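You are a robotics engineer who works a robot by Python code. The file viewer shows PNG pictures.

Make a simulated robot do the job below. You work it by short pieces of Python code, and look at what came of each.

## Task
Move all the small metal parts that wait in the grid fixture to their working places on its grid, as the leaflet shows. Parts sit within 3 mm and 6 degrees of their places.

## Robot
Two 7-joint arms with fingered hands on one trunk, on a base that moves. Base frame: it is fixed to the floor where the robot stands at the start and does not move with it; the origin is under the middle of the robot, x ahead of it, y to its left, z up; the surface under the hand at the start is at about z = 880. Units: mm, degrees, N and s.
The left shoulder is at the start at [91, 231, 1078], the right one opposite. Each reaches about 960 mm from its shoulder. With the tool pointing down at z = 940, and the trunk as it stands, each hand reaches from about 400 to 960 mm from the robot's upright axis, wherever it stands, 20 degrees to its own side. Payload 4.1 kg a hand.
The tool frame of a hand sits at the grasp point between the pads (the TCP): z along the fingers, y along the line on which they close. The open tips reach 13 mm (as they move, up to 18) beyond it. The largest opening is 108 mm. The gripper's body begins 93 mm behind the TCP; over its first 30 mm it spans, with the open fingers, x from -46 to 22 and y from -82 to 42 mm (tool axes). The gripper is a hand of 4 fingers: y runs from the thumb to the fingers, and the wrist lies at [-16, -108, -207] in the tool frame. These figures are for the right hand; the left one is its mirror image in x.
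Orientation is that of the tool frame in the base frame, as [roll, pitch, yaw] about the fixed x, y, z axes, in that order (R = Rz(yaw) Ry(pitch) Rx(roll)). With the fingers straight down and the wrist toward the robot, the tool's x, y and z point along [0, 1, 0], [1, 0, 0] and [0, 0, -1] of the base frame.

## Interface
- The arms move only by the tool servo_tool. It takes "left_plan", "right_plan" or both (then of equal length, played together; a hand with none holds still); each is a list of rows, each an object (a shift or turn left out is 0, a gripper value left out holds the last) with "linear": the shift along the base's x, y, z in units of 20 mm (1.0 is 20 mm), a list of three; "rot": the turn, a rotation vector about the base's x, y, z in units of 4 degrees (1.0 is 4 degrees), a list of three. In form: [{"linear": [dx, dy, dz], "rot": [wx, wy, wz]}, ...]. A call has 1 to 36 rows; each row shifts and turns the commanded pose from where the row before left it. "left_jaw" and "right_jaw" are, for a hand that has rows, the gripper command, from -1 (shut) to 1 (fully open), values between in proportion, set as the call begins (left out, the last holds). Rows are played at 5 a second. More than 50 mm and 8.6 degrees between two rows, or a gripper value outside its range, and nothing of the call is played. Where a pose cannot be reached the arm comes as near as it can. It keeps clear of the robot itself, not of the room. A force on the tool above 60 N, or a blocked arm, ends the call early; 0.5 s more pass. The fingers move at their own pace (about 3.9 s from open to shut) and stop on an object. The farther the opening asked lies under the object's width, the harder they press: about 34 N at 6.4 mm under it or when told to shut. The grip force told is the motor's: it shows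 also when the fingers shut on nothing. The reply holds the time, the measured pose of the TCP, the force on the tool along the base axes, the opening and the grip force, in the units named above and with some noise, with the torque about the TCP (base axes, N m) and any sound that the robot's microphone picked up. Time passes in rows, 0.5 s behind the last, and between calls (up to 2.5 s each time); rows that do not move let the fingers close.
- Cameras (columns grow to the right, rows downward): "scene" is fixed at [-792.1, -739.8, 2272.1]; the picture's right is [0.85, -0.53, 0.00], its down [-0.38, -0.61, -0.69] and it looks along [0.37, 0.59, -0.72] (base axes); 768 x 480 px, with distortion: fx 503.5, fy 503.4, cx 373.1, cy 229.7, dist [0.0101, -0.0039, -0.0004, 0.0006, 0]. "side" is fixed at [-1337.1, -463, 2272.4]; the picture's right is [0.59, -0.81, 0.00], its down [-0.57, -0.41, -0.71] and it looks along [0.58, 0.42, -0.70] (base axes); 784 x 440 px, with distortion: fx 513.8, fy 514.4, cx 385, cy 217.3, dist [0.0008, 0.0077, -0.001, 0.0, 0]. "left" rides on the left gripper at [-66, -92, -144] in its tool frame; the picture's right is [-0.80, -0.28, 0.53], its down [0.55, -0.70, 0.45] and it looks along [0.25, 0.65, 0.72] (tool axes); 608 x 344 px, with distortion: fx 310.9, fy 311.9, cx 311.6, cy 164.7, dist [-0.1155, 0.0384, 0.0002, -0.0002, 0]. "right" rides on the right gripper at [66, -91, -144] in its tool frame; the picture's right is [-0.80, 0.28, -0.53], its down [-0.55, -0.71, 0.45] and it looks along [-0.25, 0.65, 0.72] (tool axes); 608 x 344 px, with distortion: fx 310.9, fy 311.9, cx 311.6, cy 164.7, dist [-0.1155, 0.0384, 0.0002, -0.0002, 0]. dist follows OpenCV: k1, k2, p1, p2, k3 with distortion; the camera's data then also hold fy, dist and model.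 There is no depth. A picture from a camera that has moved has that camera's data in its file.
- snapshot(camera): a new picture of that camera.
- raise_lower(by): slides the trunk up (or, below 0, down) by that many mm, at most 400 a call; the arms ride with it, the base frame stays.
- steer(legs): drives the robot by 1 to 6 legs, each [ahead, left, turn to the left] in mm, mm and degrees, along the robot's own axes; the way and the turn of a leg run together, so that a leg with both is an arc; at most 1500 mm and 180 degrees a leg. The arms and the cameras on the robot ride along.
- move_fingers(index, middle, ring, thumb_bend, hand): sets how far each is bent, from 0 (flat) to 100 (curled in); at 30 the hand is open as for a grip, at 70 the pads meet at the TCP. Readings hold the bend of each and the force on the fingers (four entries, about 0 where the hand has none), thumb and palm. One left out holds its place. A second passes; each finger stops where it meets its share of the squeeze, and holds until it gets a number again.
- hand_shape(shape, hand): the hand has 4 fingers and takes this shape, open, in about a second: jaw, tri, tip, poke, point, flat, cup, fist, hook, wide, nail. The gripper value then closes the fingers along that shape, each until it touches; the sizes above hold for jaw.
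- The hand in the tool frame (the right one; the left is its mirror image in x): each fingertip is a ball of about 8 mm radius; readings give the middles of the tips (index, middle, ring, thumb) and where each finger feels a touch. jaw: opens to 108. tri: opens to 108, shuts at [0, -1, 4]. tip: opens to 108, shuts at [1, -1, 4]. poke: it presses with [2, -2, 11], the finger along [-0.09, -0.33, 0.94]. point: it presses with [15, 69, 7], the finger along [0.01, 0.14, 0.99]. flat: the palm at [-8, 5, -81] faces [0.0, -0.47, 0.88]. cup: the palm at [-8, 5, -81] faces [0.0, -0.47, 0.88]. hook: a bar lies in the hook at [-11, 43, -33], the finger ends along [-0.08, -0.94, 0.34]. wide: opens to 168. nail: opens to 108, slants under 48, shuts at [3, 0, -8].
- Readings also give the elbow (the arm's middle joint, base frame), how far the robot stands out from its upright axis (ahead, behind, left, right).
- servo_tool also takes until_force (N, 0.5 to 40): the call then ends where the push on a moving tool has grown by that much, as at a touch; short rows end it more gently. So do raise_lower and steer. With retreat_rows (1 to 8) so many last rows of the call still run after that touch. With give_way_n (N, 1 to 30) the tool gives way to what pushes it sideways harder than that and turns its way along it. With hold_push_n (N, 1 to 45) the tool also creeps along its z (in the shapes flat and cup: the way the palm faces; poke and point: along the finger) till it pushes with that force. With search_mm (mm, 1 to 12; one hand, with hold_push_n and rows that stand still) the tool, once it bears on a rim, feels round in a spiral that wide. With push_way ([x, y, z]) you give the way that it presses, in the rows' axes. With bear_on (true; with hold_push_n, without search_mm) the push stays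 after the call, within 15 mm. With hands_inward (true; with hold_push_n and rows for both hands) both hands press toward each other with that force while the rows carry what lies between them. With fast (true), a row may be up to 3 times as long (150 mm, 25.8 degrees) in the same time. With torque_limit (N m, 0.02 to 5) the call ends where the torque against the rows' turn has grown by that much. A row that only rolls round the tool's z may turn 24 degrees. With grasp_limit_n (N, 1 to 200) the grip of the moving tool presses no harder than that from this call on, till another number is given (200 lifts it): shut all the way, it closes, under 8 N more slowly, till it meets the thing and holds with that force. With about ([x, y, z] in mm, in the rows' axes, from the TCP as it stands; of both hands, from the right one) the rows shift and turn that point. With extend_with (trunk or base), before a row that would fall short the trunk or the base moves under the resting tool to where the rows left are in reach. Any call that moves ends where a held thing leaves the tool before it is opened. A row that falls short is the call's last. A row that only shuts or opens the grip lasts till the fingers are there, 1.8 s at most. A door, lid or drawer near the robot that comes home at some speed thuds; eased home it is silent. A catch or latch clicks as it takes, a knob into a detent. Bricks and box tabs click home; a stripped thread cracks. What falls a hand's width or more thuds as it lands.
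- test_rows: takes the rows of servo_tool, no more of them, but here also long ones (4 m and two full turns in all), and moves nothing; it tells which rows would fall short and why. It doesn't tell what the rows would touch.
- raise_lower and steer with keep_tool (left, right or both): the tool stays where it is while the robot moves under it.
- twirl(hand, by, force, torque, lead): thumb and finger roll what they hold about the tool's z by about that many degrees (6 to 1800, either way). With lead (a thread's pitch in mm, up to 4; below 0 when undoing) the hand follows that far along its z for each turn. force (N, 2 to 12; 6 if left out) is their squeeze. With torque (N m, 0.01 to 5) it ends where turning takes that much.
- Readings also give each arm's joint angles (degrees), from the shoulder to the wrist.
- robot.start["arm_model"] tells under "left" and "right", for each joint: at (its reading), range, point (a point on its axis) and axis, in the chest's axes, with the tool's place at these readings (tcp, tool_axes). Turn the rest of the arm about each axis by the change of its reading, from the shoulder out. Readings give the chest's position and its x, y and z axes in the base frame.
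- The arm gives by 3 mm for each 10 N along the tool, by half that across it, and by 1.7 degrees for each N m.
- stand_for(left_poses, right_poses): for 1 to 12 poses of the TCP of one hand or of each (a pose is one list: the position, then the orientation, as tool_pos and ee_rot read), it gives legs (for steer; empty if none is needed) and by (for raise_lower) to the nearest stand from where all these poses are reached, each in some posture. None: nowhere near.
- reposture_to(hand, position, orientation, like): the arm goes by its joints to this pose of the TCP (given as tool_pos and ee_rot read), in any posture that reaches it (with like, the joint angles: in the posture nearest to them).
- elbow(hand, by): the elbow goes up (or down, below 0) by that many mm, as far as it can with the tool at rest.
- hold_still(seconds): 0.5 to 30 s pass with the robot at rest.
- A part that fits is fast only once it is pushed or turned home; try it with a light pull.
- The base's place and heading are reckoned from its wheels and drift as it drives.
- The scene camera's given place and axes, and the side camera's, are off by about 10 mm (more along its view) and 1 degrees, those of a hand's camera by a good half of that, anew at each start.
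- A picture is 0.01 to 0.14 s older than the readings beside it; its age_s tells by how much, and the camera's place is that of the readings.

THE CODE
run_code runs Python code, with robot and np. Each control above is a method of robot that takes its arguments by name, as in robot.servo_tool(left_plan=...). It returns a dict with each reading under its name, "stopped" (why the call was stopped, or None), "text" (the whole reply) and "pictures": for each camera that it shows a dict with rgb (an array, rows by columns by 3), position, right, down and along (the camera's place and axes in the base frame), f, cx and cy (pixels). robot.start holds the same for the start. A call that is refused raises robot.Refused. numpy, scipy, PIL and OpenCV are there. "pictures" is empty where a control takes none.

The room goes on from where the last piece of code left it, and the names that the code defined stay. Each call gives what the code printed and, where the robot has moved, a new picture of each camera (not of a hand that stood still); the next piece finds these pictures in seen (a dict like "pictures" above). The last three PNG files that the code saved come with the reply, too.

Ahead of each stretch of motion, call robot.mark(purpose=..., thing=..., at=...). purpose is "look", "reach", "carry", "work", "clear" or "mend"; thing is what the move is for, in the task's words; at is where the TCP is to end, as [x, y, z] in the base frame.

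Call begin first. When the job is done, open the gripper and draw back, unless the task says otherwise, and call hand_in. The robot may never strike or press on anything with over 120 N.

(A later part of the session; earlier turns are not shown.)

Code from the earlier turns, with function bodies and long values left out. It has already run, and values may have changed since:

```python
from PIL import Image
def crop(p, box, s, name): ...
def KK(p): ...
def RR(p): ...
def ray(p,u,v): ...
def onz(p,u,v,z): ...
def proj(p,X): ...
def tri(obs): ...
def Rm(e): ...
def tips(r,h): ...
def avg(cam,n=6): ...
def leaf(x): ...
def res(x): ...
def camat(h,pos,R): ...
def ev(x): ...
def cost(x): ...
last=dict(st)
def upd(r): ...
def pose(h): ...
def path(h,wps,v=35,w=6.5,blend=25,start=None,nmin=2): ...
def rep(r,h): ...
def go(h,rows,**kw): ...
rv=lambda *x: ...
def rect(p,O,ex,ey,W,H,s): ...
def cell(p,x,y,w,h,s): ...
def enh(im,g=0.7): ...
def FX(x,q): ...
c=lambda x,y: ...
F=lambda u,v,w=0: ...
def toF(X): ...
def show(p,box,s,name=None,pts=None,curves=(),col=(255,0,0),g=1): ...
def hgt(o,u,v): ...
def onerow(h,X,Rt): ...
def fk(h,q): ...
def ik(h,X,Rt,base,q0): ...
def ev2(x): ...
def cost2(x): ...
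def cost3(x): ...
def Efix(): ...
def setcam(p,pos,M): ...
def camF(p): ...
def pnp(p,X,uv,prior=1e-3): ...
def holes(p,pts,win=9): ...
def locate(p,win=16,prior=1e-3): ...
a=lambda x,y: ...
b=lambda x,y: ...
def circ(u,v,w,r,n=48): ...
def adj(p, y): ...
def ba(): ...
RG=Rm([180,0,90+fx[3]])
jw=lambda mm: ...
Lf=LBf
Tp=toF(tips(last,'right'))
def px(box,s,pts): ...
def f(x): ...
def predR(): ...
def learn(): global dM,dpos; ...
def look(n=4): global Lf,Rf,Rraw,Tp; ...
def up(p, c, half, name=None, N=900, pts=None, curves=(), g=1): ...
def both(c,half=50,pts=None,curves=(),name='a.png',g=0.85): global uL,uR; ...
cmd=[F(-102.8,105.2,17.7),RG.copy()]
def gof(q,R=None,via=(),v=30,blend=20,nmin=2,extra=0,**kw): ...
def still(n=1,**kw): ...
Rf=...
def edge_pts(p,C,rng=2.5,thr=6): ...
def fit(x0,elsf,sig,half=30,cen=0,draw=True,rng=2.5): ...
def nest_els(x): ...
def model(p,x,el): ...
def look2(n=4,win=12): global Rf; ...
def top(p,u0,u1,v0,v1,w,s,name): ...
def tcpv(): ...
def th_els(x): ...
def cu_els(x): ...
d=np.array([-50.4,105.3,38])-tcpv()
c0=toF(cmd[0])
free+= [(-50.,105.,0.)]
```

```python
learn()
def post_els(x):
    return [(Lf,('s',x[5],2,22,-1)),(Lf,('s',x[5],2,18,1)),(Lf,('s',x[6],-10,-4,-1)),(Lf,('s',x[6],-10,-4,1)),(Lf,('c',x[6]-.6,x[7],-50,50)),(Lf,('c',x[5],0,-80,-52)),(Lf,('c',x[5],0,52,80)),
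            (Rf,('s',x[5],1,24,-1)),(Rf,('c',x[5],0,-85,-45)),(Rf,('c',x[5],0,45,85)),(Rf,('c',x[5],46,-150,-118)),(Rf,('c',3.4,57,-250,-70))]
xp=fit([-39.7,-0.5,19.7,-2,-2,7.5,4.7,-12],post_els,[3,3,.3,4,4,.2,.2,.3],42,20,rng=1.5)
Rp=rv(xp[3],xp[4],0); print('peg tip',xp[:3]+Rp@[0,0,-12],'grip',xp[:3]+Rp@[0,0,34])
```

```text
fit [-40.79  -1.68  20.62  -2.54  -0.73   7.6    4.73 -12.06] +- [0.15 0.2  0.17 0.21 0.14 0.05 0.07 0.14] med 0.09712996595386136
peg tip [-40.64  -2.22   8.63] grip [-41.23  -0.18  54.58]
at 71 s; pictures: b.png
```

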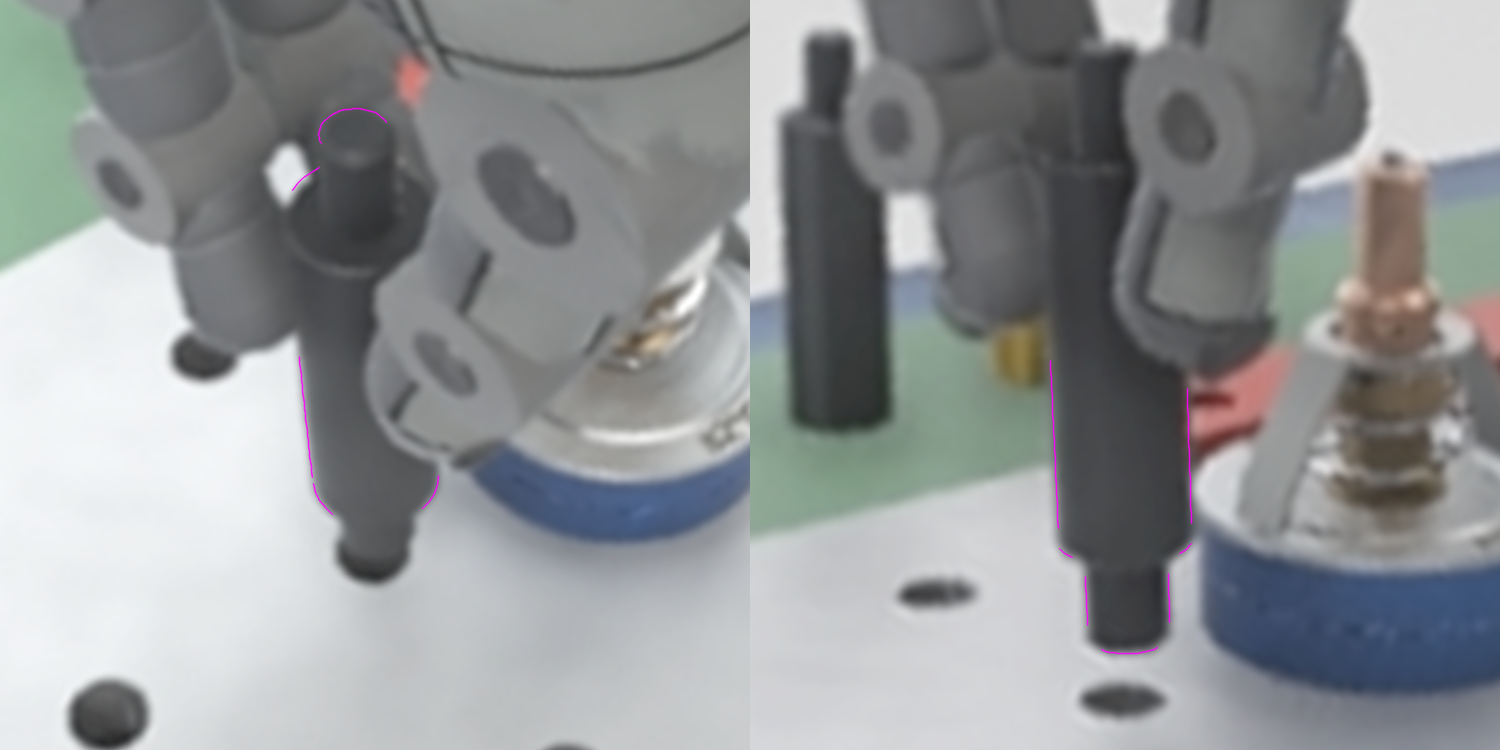

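```python
def aim(Pn,Rc,T):
    E=Efix(); tv=tcpv(); return np.array(T,float)+Rc@(tv-Pn)+(toF(cmd[0])-tv), E.T@Rc@E@cmd[1]
def insert(Pn,Rc,T,depth,force=4,above=2.5,v=3.5):
    # Pn: present place of the part's entering end; T: where it enters; depth: how far it should go in
    q,Rn_=aim(Pn,Rc,T); off=toF(cmd[0])[2]-tcpv()[2]
    r=gof(q+[0,0,-depth-2],R=Rn_,via=[q+[0,0,above]],v=v,blend=2,until_force=force)
    look2(); z=tcpv()[2]+off
    if r['stopped']: cmd[0]=F(q[0],q[1],z)
    print('tcp',tcpv(),'went in by',q[2]-z); return q[2]-z
dep=insert(np.array([-40.5,-2.0,8.2]),rv(2.2,0.6,0),(-40,0,0),12)
both((-40,0,25),42,None,[circ(-40,0,0,7.5),circ(-40,0,46,7.5)])
```

```text
t 73.9 stopped stopped in row 8 (right hand): the force on the tool changed by as much as was asked; the commanded pose now lies on the row's line, as far along as the tool got
{'tool_pos': [451.6, -130.5, 949.5], 'ee_rot': [178.1, -0.6, 66.5], 'force': [0.9, -0.5, 0.5], 'ft_torque': [-0.03, -0.02, -0.01], 'opening': 6.2, 'gripper_force': 10.1, 'shape': 'tri', 'bend': [69.0, 70.0, 100.0, 66.0], 'finger forces': [8.0, 3.4, 0.0, 0.0, 8.3, 0.0], 'fingertips': [[9.3, 9.5, 4.4], [-10.5, 8.8, 4.3], [-27.1, -3.7, -70.4], [-0.5, -15.2, 2.6]], 'touch': [[6.1, 4.9, 3.8], [-4.5, 5.2, 3.7], None, [0.1, -8.5, 2.9]], 'joint angles': [100.8, 53.1, -91.3, 112.2, 65.3, -83.4, 107.4], 'elbow': [174.2, -405.8, 1193.9]}
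   right joints allow a turn about the tool's z of: [120.0, -190.0]
   robot x, y, heading: [-241.8, -0.6, 0.2]
   chest position: [-235.3, 0.2, 1052.4]
   stopped in row 8 (right hand): the force on the tool changed by as much as was asked; the commanded pose now lies on the row's line, as far along as the tool got
TCP in F [-40.12   0.23  37.5 ] force F [0.09 1.03 0.5 ]
left cam [-231.53 -263.02  149.12] 12 0.20956021517783552
right cam holes 12 0.15390577091684146 shift [ 0.34 -0.44 -0.27]
tcp [-39.96  -0.18  37.58] went in by 11.78860865246272
at 74 s; pictures: scene, right, side, a.png
```

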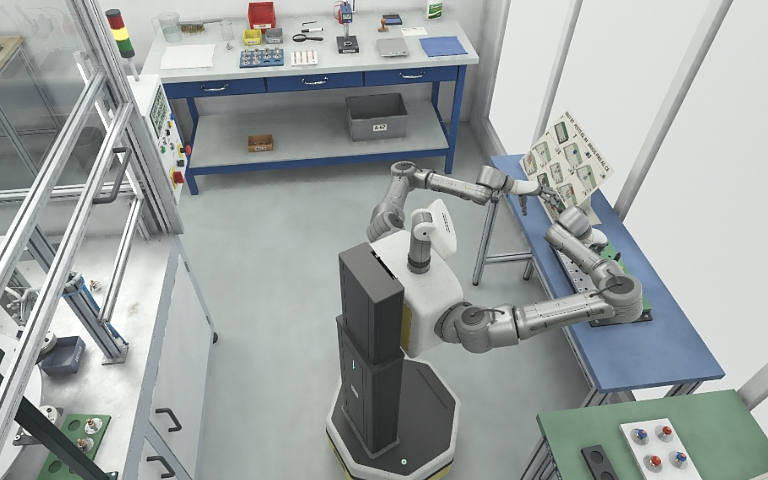

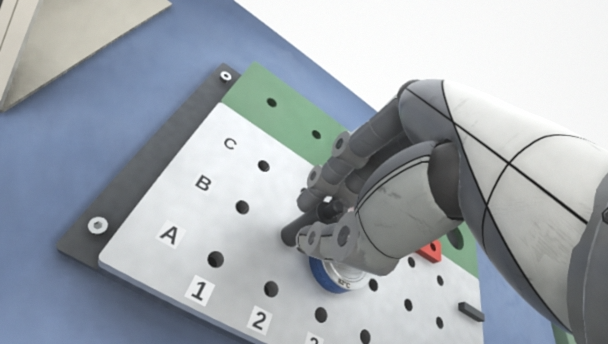

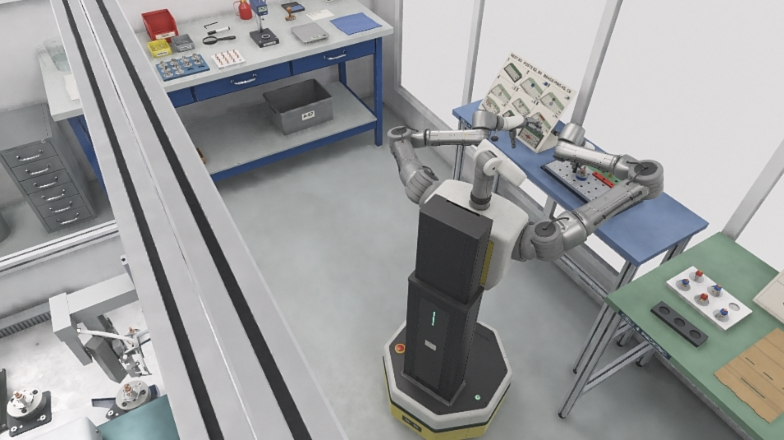

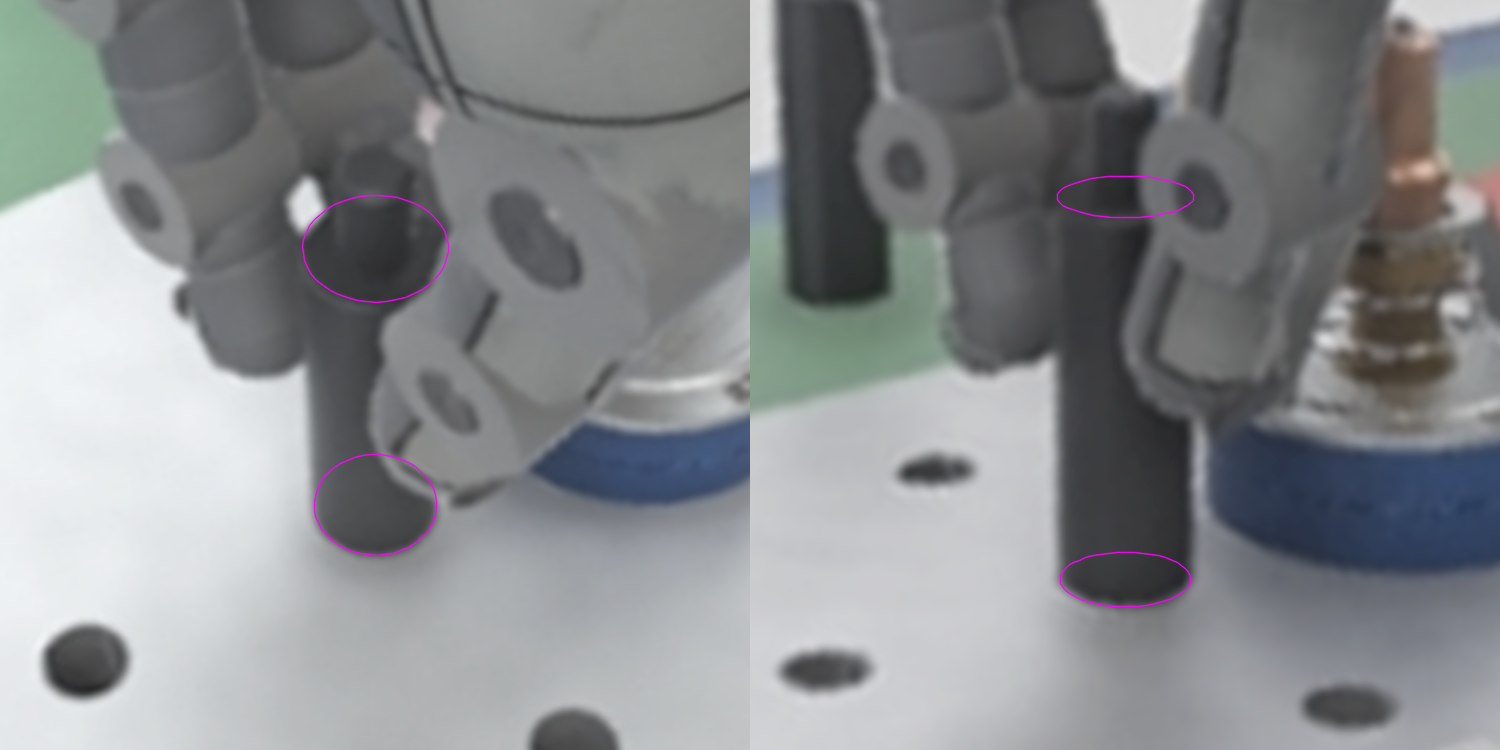

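```python
learn(); free=[g for g in free if g[:2]!=(-40,0)]
robot.mark(purpose='clear',thing='first post',at=F(-40,0,80).tolist())
c0=toF(cmd[0]); off=c0-tcpv(); print(off)
r=still(1,jaw=jw(28))
r=gof((c0[0],c0[1],78),R=RG,v=20)
robot.mark(purpose='reach',thing='second post',at=F(-15,105,38).tolist())
r=gof(np.array([-14.7,105.1,38])+[1.1,0.3,-0.6],via=[(-36,18,88),(-16,95,86),(-13.6,105.4,72)],v=20,blend=12)
look2(); print(tcpv()); both((-15,105,30),42,Tp,[circ(-15,105,0,7.4),circ(-15,105,46,7.4),circ(-15,105,57,3.7)])
```

```text
[ 1.77  0.59 -0.54]
t 75.5 stopped None
{'tool_pos': [451.5, -130.4, 949.3], 'ee_rot': [178.1, -0.6, 66.5], 'force': [0.2, 0.1, 0.6], 'mean force': [-0.04, -0.03, 0.26], 'ft_torque': [0.02, 0.02, 0.0], 'opening': 28.0, 'gripper_force': 0.1, 'shape': 'tri', 'bend': [60.0, 60.0, 95.0, 60.0], 'finger forces': [0.0, 0.1, 0.0, 0.0, 0.0, 0.1], 'fingertips': [[9.7, 22.4, 4.0], [-9.4, 21.1, 3.9], [-27.2, -8.1, -59.6], [-0.7, -23.0, 3.5]], 'joint angles': [100.8, 53.1, -91.3, 112.2, 65.3, -83.4, 107.4], 'elbow': [174.2, -405.8, 1193.9]}
   right joints allow a turn about the tool's z of: [120.0, -190.0]
   robot x, y, heading: [-241.9, -0.6, 0.2]
   chest position: [-235.3, 0.2, 1052.4]
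TCP in F [-40.17   0.1   37.3 ] force F [-0.17  0.14  0.6 ]
t 76.7 stopped None
{'tool_pos': [452.4, -129.2, 990.1], 'ee_rot': [179.9, -0.2, 66.2], 'force': [0.1, 0.3, 1.0], 'ft_torque': [0.01, -0.03, -0.01], 'opening': 28.1, 'gripper_force': 0.0, 'shape': 'tri', 'bend': [60.0, 60.0, 95.0, 60.0], 'finger forces': [0.1, 0.0, 0.0, 0.0, 0.0, 0.0], 'fingertips': [[9.7, 22.4, 4.0], [-9.4, 21.1, 3.9], [-27.2, -8.1, -59.6], [-0.7, -23.0, 3.5]], 'joint angles': [103.8, 53.5, -88.3, 109.3, 71.6, -85.5, 102.7], 'elbow': [167.2, -402.2, 1213.1]}
   right joints allow a turn about the tool's z of: [110.0, -170.0]
   robot x, y, heading: [-241.9, -0.6, 0.2]
   chest position: [-235.4, 0.3, 1052.4]
TCP in F [-41.64   0.44  78.1 ] force F [-0.31 -0.03  1.  ]
t 79.1 stopped None
{'tool_pos': [537.9, -197.3, 948.3], 'ee_rot': [179.9, -0.2, 66.2], 'force': [0.5, 0.8, 0.7], 'ft_torque': [-0.02, 0.01, -0.01], 'opening': 28.1, 'gripper_force': 0.0, 'shape': 'tri', 'bend': [60.0, 60.0, 95.0, 60.0], 'finger forces': [0.0, 0.0, 0.1, 0.0, 0.0, 0.1], 'fingertips': [[9.7, 22.4, 4.0], [-9.4, 21.1, 3.9], [-27.2, -8.1, -59.6], [-0.7, -23.0, 3.5]], 'joint angles': [98.0, 52.6, -91.3, 93.2, 67.7, -75.1, 90.2], 'elbow': [178.4, -407.9, 1179.8]}
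   right joints allow a turn about the tool's z of: [80.0, -120.0]
   robot x, y, heading: [-241.9, -0.6, 0.2]
   chest position: [-235.0, 0.0, 1052.1]
TCP in F [-14.01 106.19  36.3 ] force F [-0.93  0.13  0.7 ]
left cam [-231.08 -263.23  149.28] 12 0.28334862335353783
right cam holes 5 0.0872968120624591 shift [-1.46 -0.34  1.19]
[-15.14 105.81  37.63]
at 79 s; pictures: scene, right, side, a.png
```

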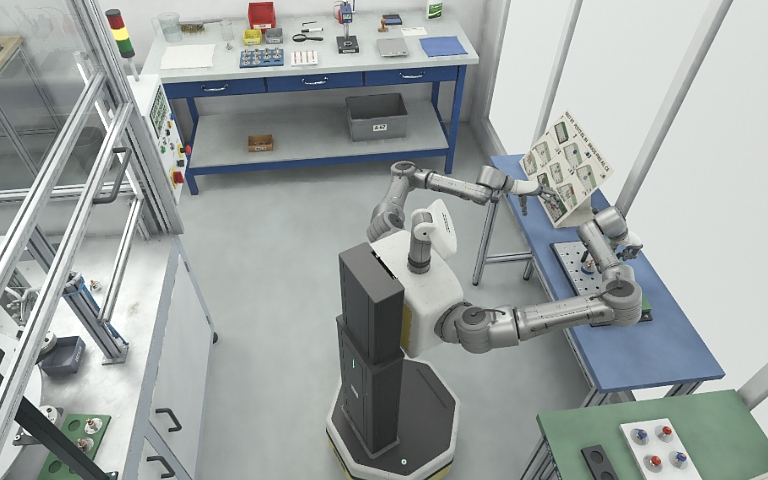

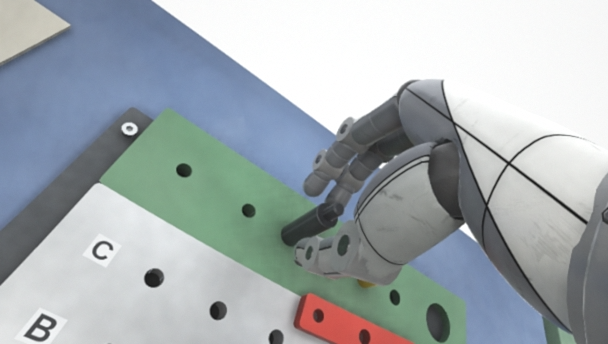

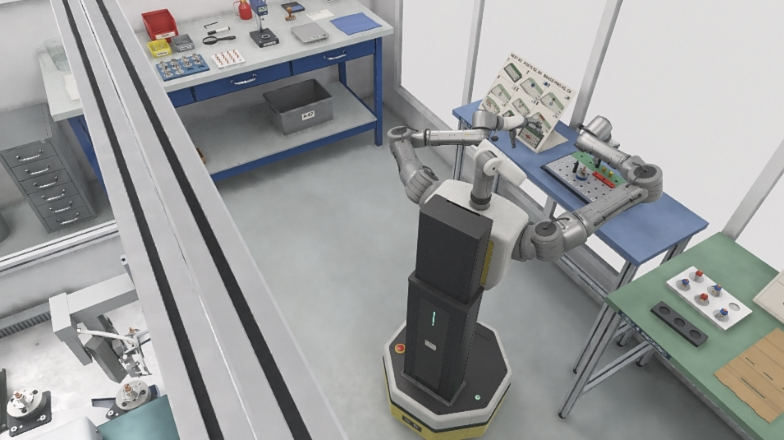

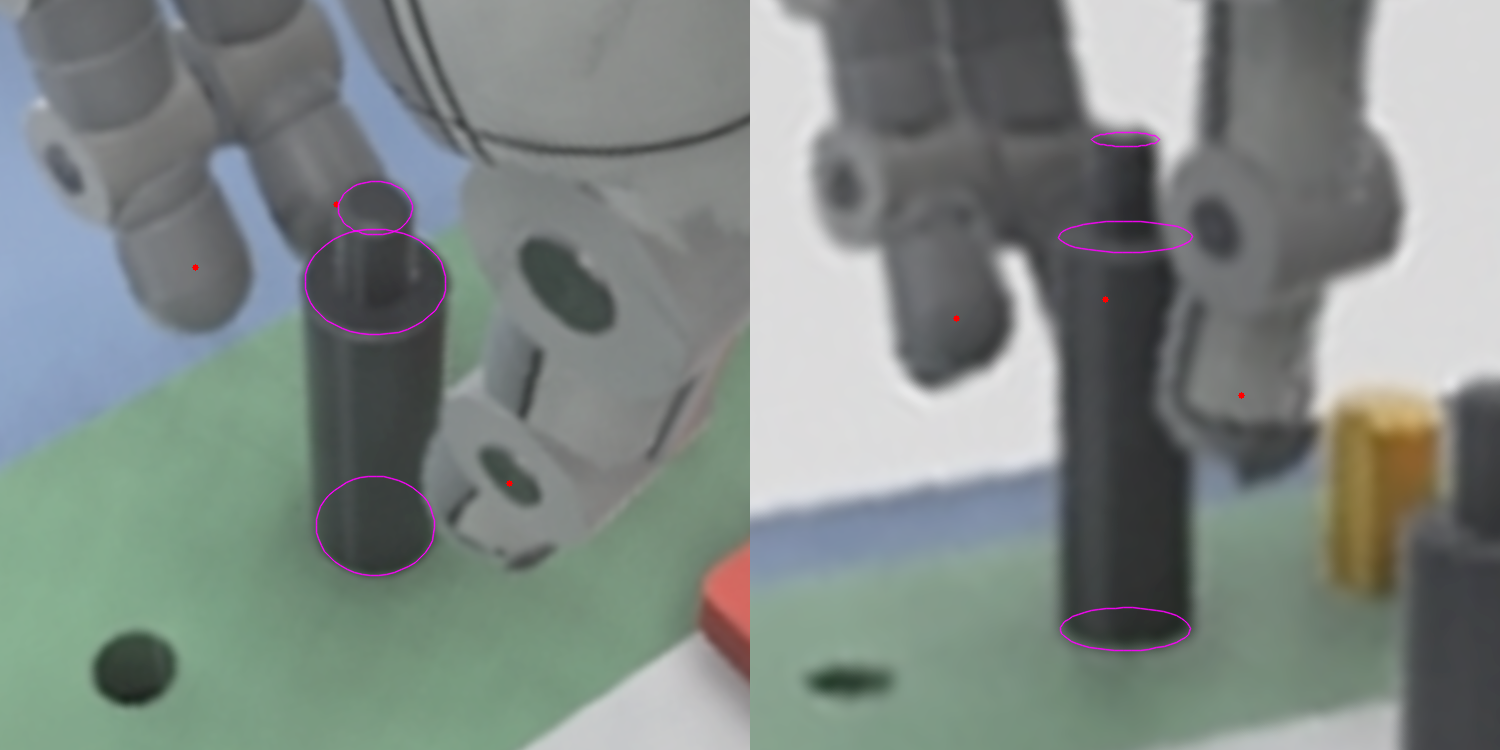

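```python
learn()
r=gof(toF(cmd[0])+[0.4,-0.6,0],extra=6,jaw=-1,grasp_limit_n=10)
look2(2); zg=tcpv()[2]; print(tcpv())
ff=last['right_finger forces']
if min(ff[0],ff[1],ff[4])>1:
    robot.mark(purpose='carry',thing='second post',at=F(40,0,38).tolist())
    c0=toF(cmd[0])
    r=gof((41.6,0.5,57),via=[(c0[0],c0[1],72),(40,45,72),(41.6,8,66)],v=15,blend=14)
    free+= [(-15.,105.,0.)]
    look2(8); print(tcpv()); both((40,0,32),42,None,[circ(40,0,0,4.9),circ(40,0,tcpv()[2]-zg,7.4),circ(40,0,46+tcpv()[2]-zg,7.4)])
```

```text
t 82.4 stopped None
{'tool_pos': [538.1, -196.9, 949.7], 'ee_rot': [179.9, -0.2, 66.2], 'force': [-1.6, -0.8, 0.0], 'mean force': [-1.18, -0.25, 0.24], 'ft_torque': [-0.02, -0.01, 0.03], 'opening': 7.1, 'gripper_force': 10.1, 'shape': 'tri', 'bend': [66.0, 70.0, 100.0, 67.0], 'finger forces': [4.8, 2.6, 0.1, 0.1, 8.0, 0.1], 'fingertips': [[9.8, 13.2, 4.1], [-9.2, 7.9, 3.5], [-27.9, -3.2, -70.9], [-0.8, -12.3, 3.0]], 'touch': [[8.0, 7.4, 3.9], [-4.7, 3.9, 3.7], None, [2.3, -5.4, 2.7]], 'joint angles': [97.9, 52.7, -91.3, 93.4, 67.7, -75.2, 90.3], 'elbow': [178.4, -407.9, 1179.8]}
   right joints allow a turn about the tool's z of: [80.0, -120.0]
   robot x, y, heading: [-241.9, -0.6, 0.2]
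   chest position: [-235.3, -0.2, 1052.1]
TCP in F [-14.46 106.22  37.7 ] force F [ 1.38 -1.14  0.  ]
left cam [-230.82 -263.09  149.18] 12 0.3157357483317626
right cam holes 5 0.063158308711657 shift [1.67 0.93 0.6 ]
[-13.88 104.97  37.59]
t 85.7 stopped None
{'tool_pos': [419.3, -206.3, 969.0], 'ee_rot': [179.8, -0.2, 66.2], 'force': [-0.1, 0.6, -0.9], 'ft_torque': [0.02, 0.01, 0.0], 'opening': 6.2, 'gripper_force': 10.2, 'shape': 'tri', 'bend': [66.0, 70.0, 100.0, 68.0], 'finger forces': [6.0, 3.0, 0.0, 0.1, 8.0, 0.1], 'fingertips': [[9.1, 13.2, 4.0], [-9.1, 7.7, 3.6], [-27.9, -3.2, -70.9], [-0.8, -12.3, 3.0]], 'touch': [[7.0, 7.9, 3.8], [-5.1, 4.9, 4.2], None, [1.6, -6.0, 4.0]], 'joint angles': [100.6, 65.1, -89.8, 119.8, 68.1, -82.8, 102.4], 'elbow': [127.2, -467.0, 1202.5]}
   right joints allow a turn about the tool's z of: [120.0, -240.0]
   robot x, y, heading: [-241.9, -0.6, 0.2]
   chest position: [-236.6, 0.6, 1053.6]
TCP in F [42.26  1.41 57.  ] force F [-0.51 -0.33 -0.9 ]
left cam [-230.98 -263.03  149.35] 14 0.32952885664997084
right cam holes 12 0.14182249345453363 shift [ 1.33  1.9  -1.18]
[40.83  0.19 57.13]
at 86 s; pictures: scene, right, side, a.png
```

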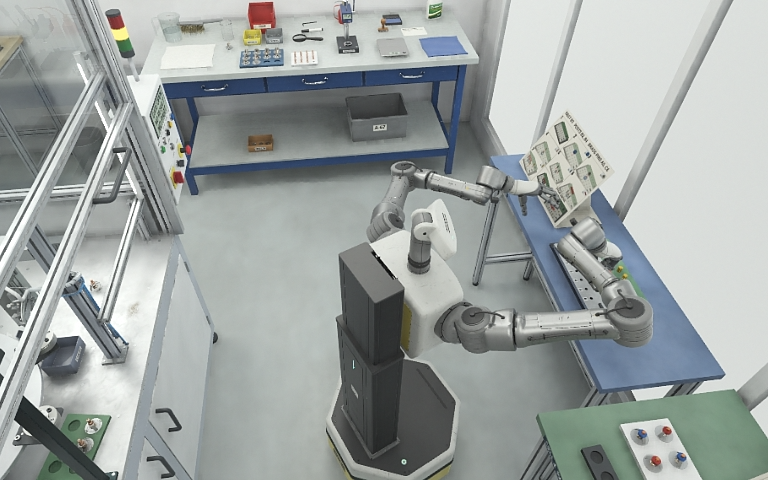

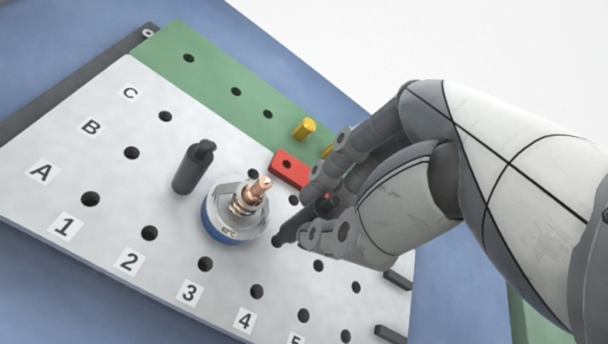

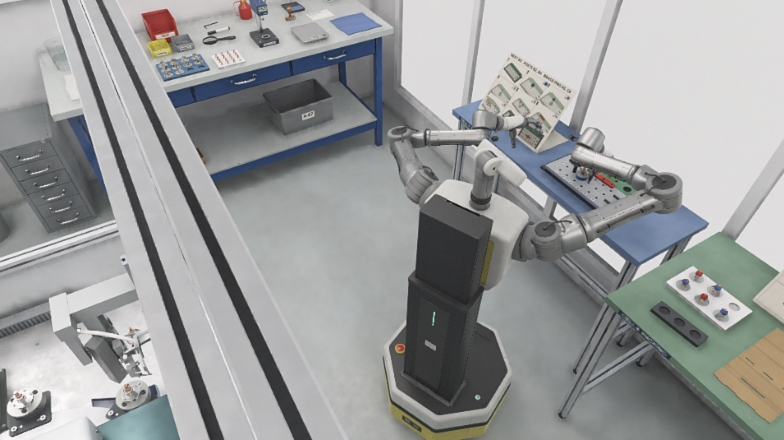

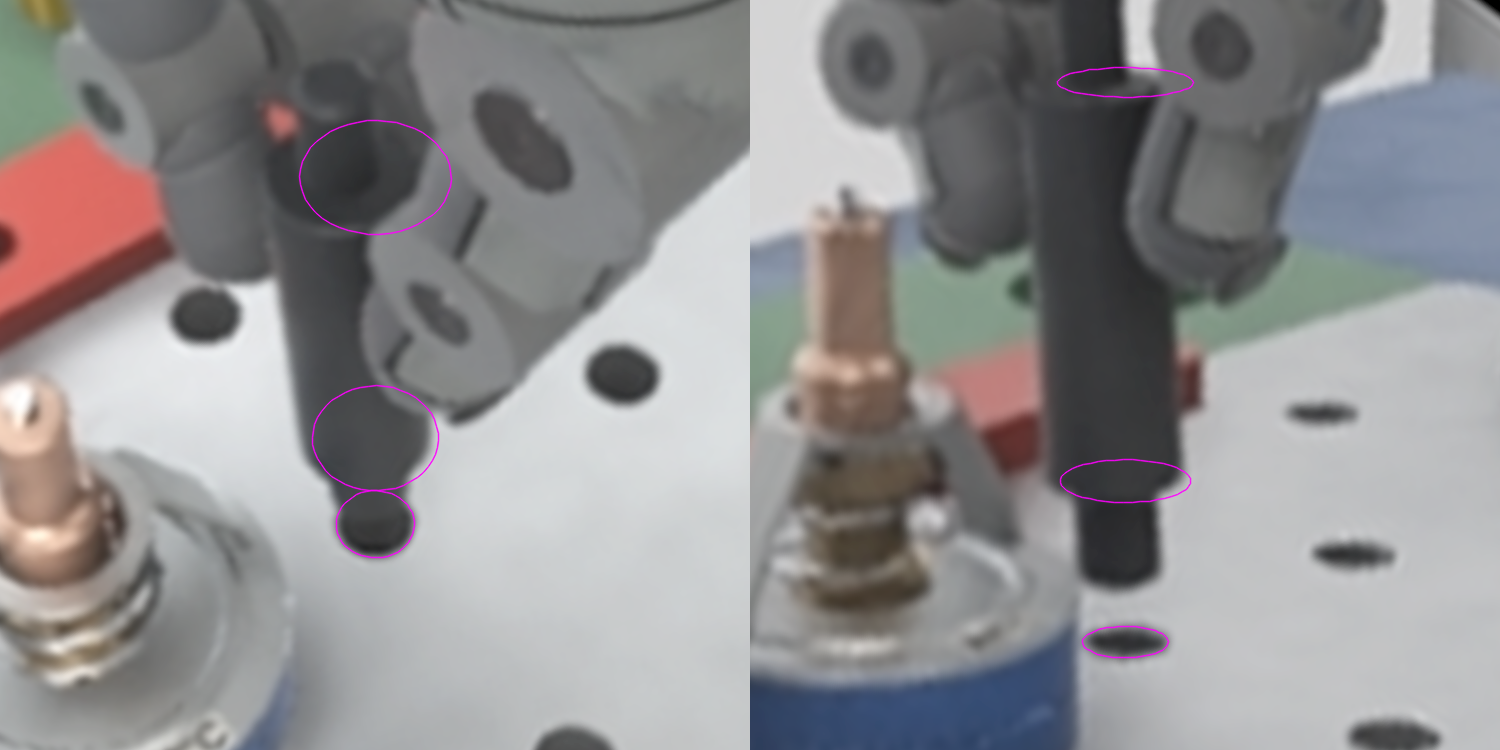

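```python
learn()
xp=fit([39,0.8,20,-2.5,-2,7.6,4.73,-12.06],post_els,[3,3,.3,4,4,.1,.1,.2],42,20,rng=1.5)
Rp=rv(xp[3],xp[4],0); print('peg tip',xp[:3]+Rp@[0,0,-12],'grip',xp[:3]+Rp@[0,0,34])
```

```text
fit [ 38.98   0.68  20.04  -2.19  -1.51   7.64   4.72 -12.  ] +- [0.13 0.15 0.12 0.18 0.17 0.04 0.06 0.12] med 0.09621962479900756
peg tip [39.29  0.22  8.05] grip [38.08  1.98 54.  ]
at 86 s; pictures: b.png
```

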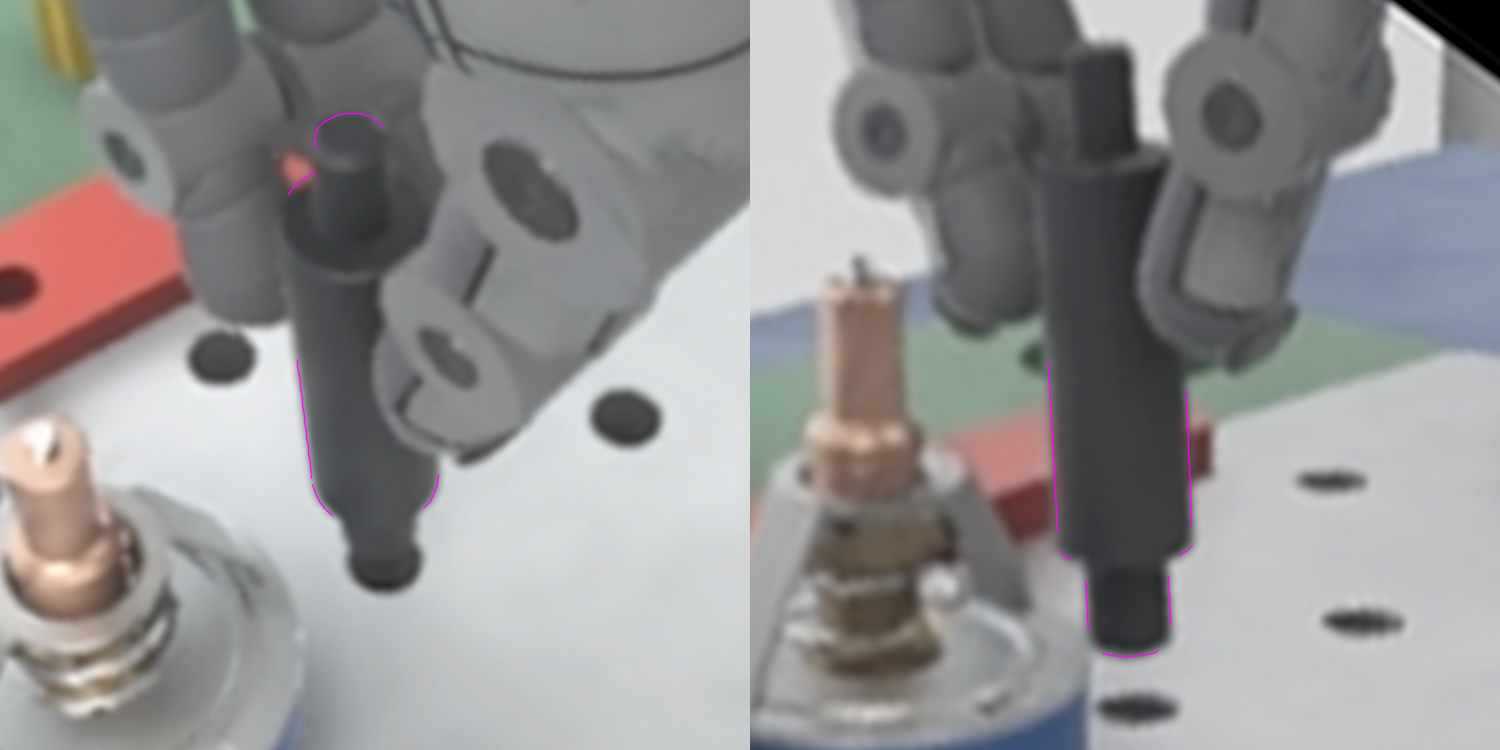

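```python
dep=insert(np.array([39.4,0.35,7.7]),rv(2.0,1.4,0),(40,0,0),12)
both((40,0,25),42,None,[circ(40,0,0,7.5),circ(40,0,46,7.5)])
```

```text
t 87.8 stopped None
{'tool_pos': [417.0, -207.1, 947.9], 'ee_rot': [178.0, -1.2, 66.3], 'force': [0.0, -0.2, 1.8], 'ft_torque': [0.02, -0.04, -0.02], 'opening': 6.4, 'gripper_force': 10.1, 'shape': 'tri', 'bend': [66.0, 70.0, 100.0, 68.0], 'finger forces': [6.3, 3.0, 0.0, 0.0, 7.9, 0.0], 'fingertips': [[9.1, 13.2, 4.0], [-9.1, 7.7, 3.6], [-27.9, -3.2, -70.9], [-0.8, -12.3, 3.0]], 'touch': [[6.7, 7.9, 4.5], [-5.5, 5.5, 4.2], None, [1.3, -5.5, 3.9]], 'joint angles': [98.0, 65.5, -90.7, 122.3, 62.9, -82.0, 105.8], 'elbow': [125.9, -473.7, 1193.1]}
   right joints allow a turn about the tool's z of: [120.0, -250.0]
   robot x, y, heading: [-241.9, -0.6, 0.2]
   chest position: [-236.9, 0.6, 1053.6]
TCP in F [43.93 -0.37 35.9 ] force F [0.18 0.08 1.8 ]
left cam [-231.12 -262.9   149.24] 11 0.19184167116875983
right cam holes 12 0.13521306742380568 shift [ 0.36 -1.48  0.01]
tcp [42.63 -2.25 37.08] went in by 12.26755205052433
at 88 s; pictures: scene, right, side, a.png
```

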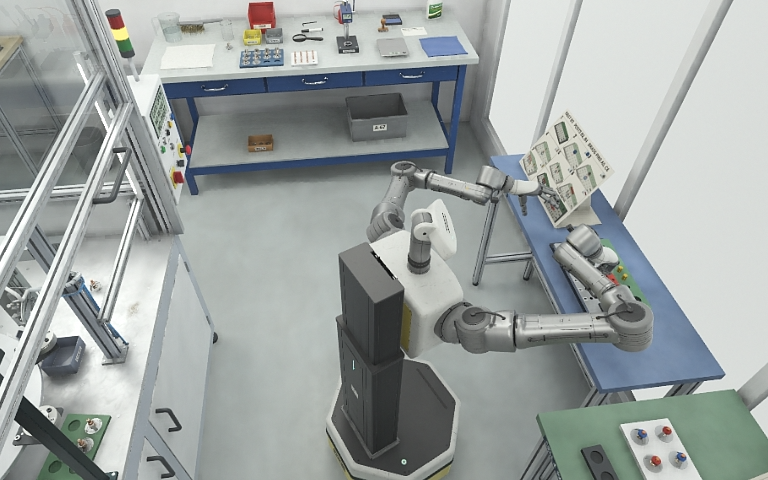

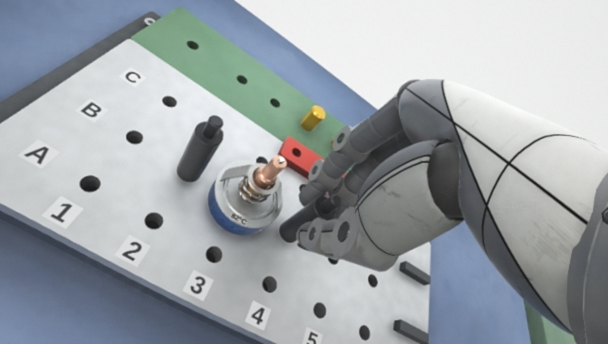

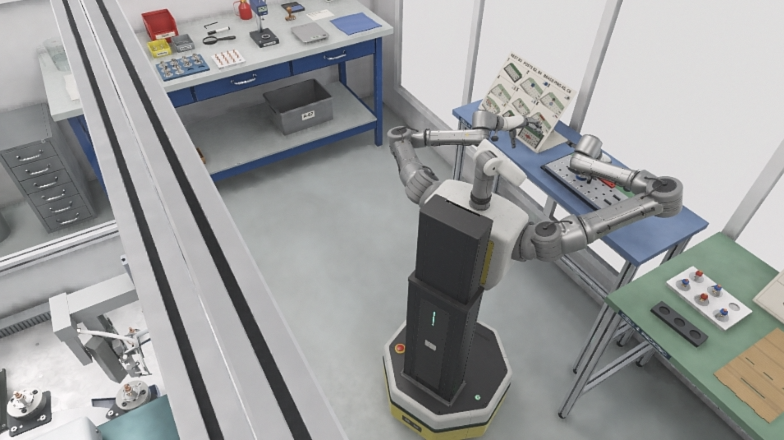

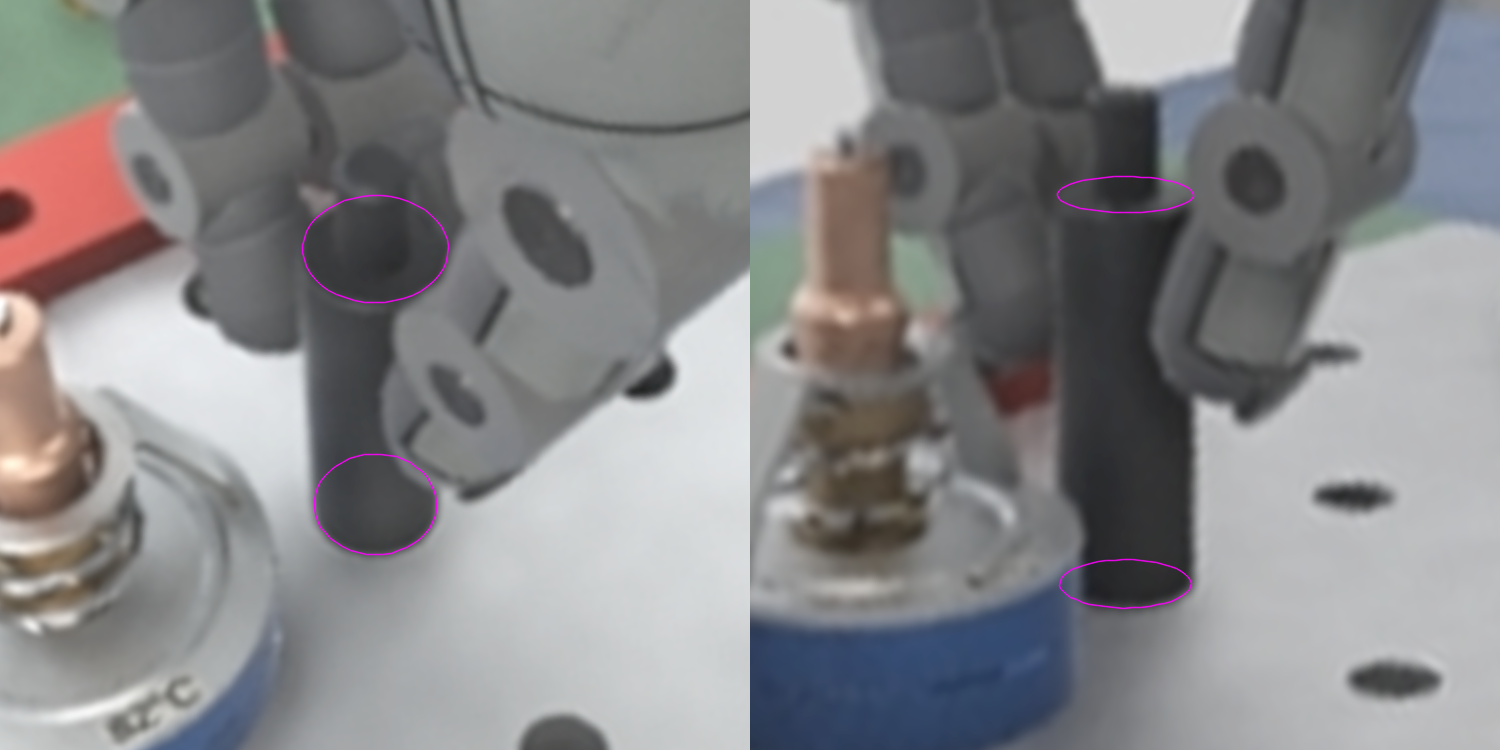

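```python
learn(); free=[g for g in free if g[:2]!=(40,0)]
robot.mark(purpose='clear',thing='second post',at=F(42,0,80).tolist())
c0=toF(cmd[0]); print(c0-tcpv())
r=gof(c0+[0,1,1.5],extra=2,jaw=jw(25))
r=gof((c0[0],c0[1]+1.5,78),R=RG,v=20)
look2(); ASM=Rf
robot.mark(purpose='reach',thing='red bar',at=F(60,62,12).tolist())
r=gof((61,62.3,40),R=rv(0,0,1.3)@RG,via=[(50,30,82),(61,62.3,66)],v=18,blend=14)
look2(8); print(tcpv()); both((60,62,15),55,Tp,[circ(19.8,61.6,8,4.3),circ(99.8,63.4,8,4.3)])
```

```text
[ 0.78  0.67 -1.86]
t 89.7 stopped None
{'tool_pos': [418.6, -206.2, 950.1], 'ee_rot': [178.1, -1.1, 66.3], 'force': [-0.3, 0.6, 0.1], 'mean force': [0.12, -0.58, -0.42], 'ft_torque': [-0.03, 0.0, -0.02], 'opening': 23.5, 'gripper_force': 0.1, 'shape': 'tri', 'bend': [61.0, 61.0, 95.0, 61.0], 'finger forces': [0.1, 0.0, 0.0, 0.0, 0.1, 0.0], 'fingertips': [[8.7, 20.2, 4.2], [-9.1, 20.4, 4.4], [-27.5, -6.7, -60.2], [-1.4, -21.0, 3.4]], 'joint angles': [98.1, 65.5, -90.6, 122.0, 63.1, -82.0, 105.5], 'elbow': [129.4, -473.9, 1193.5]}
   right joints allow a turn about the tool's z of: [120.0, -250.0]
   robot x, y, heading: [-241.9, -0.6, 0.2]
   chest position: [-236.7, 0.6, 1053.6]
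TCP in F [42.46  0.73 38.1 ] force F [-0.43 -0.52  0.1 ]
t 90.8 stopped None
{'tool_pos': [418.9, -205.2, 991.1], 'ee_rot': [180.0, 0.0, 66.3], 'force': [-1.1, 0.4, -0.2], 'ft_torque': [-0.02, 0.0, -0.03], 'opening': 23.5, 'gripper_force': 0.0, 'shape': 'tri', 'bend': [61.0, 61.0, 95.0, 61.0], 'finger forces': [0.0, 0.0, 0.1, 0.0, 0.1, 0.1], 'fingertips': [[8.7, 20.2, 4.2], [-9.1, 20.4, 4.4], [-27.5, -6.7, -60.2], [-1.4, -21.0, 3.4]], 'joint angles': [102.8, 65.5, -89.1, 118.9, 70.7, -83.7, 100.6], 'elbow': [125.8, -468.6, 1218.1]}
   right joints allow a turn about the tool's z of: [120.0, -230.0]
   robot x, y, heading: [-241.9, -0.6, 0.2]
   chest position: [-236.9, 0.7, 1053.6]
TCP in F [41.42  0.6  79.1 ] force F [ 0.08 -1.17 -0.2 ]
left cam [-230.91 -263.36  149.47] 13 0.5628104629536735
right cam holes 13 0.40354236918187 shift [-0.19  0.82 -1.03]
t 92.7 stopped None
{'tool_pos': [467.4, -248.1, 951.9], 'ee_rot': [-179.9, 0.3, 67.2], 'force': [0.5, -0.1, -0.3], 'ft_torque': [-0.01, 0.01, 0.01], 'opening': 23.5, 'gripper_force': 0.1, 'shape': 'tri', 'bend': [61.0, 61.0, 95.0, 61.0], 'finger forces': [0.0, 0.0, 0.0, 0.0, 0.0, 0.0], 'fingertips': [[8.7, 20.2, 4.2], [-9.1, 20.4, 4.4], [-27.5, -6.7, -60.2], [-1.4, -21.0, 3.4]], 'joint angles': [96.7, 65.5, -90.2, 110.6, 65.8, -77.2, 93.3], 'elbow': [128.0, -479.2, 1185.2]}
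   right joints allow a turn about the tool's z of: [130.0, -160.0]
   robot x, y, heading: [-241.9, -0.6, 0.2]
   chest position: [-236.6, 0.5, 1053.6]
TCP in F [60.99 62.32 39.9 ] force F [-0.11  0.5  -0.3 ]
left cam [-230.84 -262.87  149.3 ] 12 0.18009041211901314
right cam holes 11 0.19109317666039607 shift [-0.95 -0.27  1.53]
[60.77 61.1  40.29]
at 93 s; pictures: scene, right, side, a.png
```

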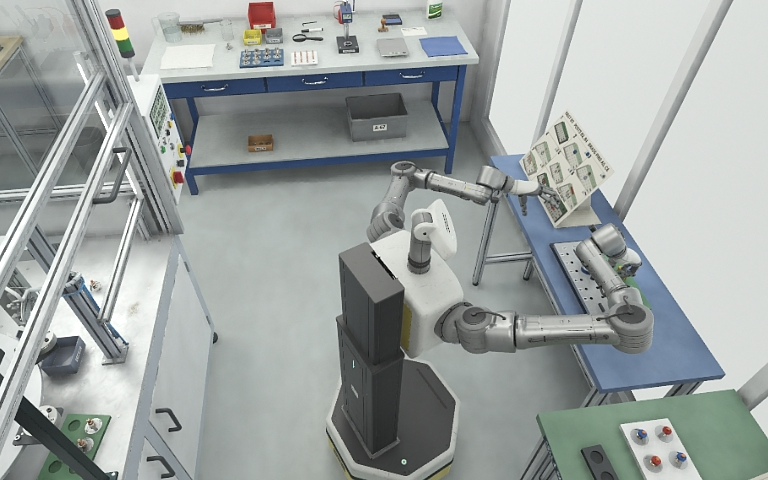

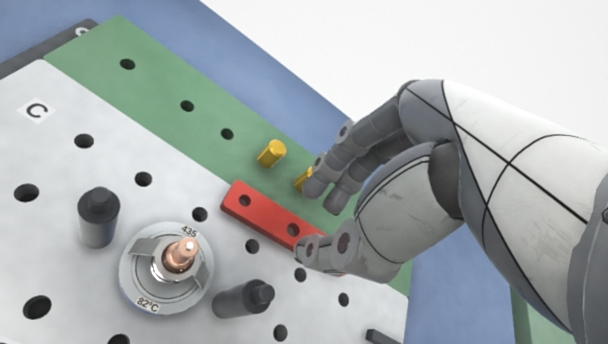

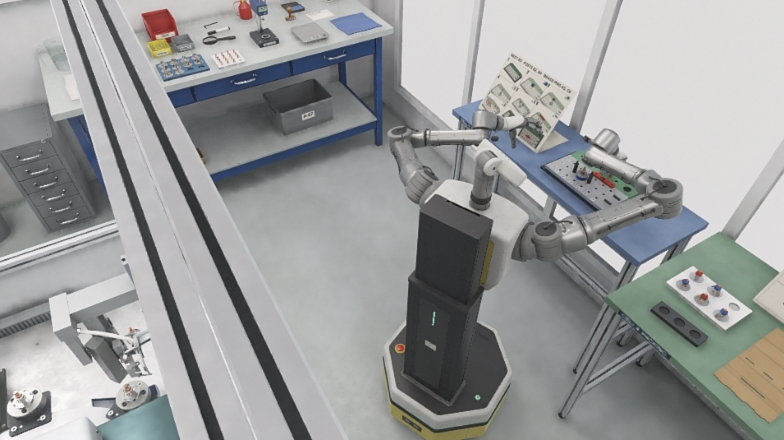

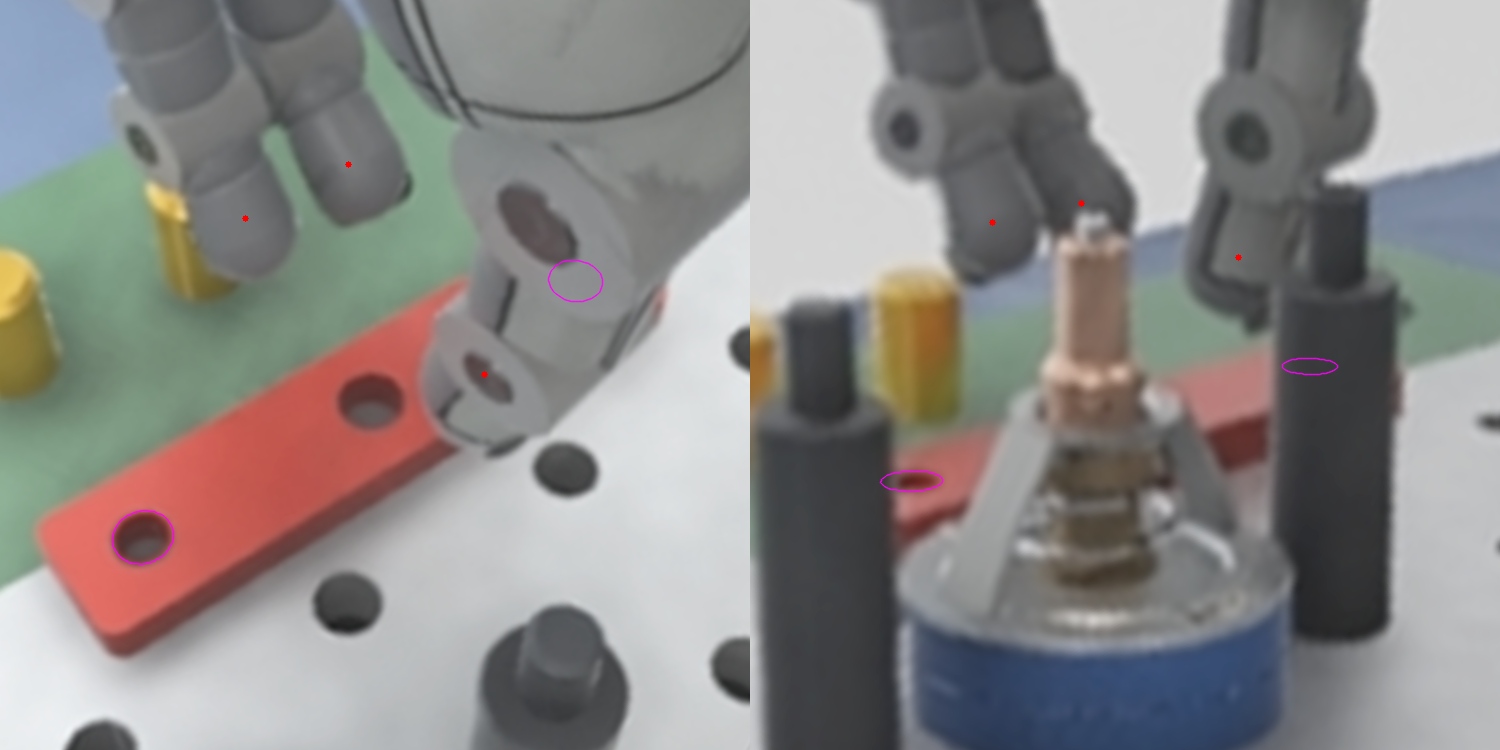

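```python
learn(); ASM2=Rf
xs=[]
for u,r_,h in ((-40,3.6,57),(0,4.3,57),(40,3.6,57)):
    xs.append(fit([u,0.3,h,0,0,r_],lambda x:[(Lf,('s',x[5],-9,-2,-1)),(Lf,('s',x[5],-9,-2,1)),(Rf,('c',x[5],-0.3,95,265)),(ASM,('c',x[5],-0.3,95,265))],[2,2,.3,.2,.2,.3],draw=False,rng=1.5))
Image.fromarray(np.hstack([up(Rf,x[:3],14,None,500,None,[circ(*x[:3],x[5])],.7)[0] for x in xs])).save('b.png')
print(onz(Rf,*uR(142,537)[1:],8),onz(Rf,*uR(370,402)[1:],8))
```

```text
fit [-39.94  -0.07  57.82  -0.01  -0.02   3.77] +- [0.04 0.09 0.22 0.2  0.2  0.06] med 0.13752675542923404
fit [ 0.    0.96 55.77 -0.05 -0.04  4.47] +- [0.07 0.15 0.5  0.22 0.21 0.06] med 0.18962227801228831
fit [40.22  0.13 56.76 -0.05 -0.02  3.8 ] +- [0.12 0.12 0.28 0.22 0.2  0.07] med 0.12162095327675182
[19.73 61.57  8.  ] [59.4  62.46  8.  ]
at 93 s; pictures: b.png
```

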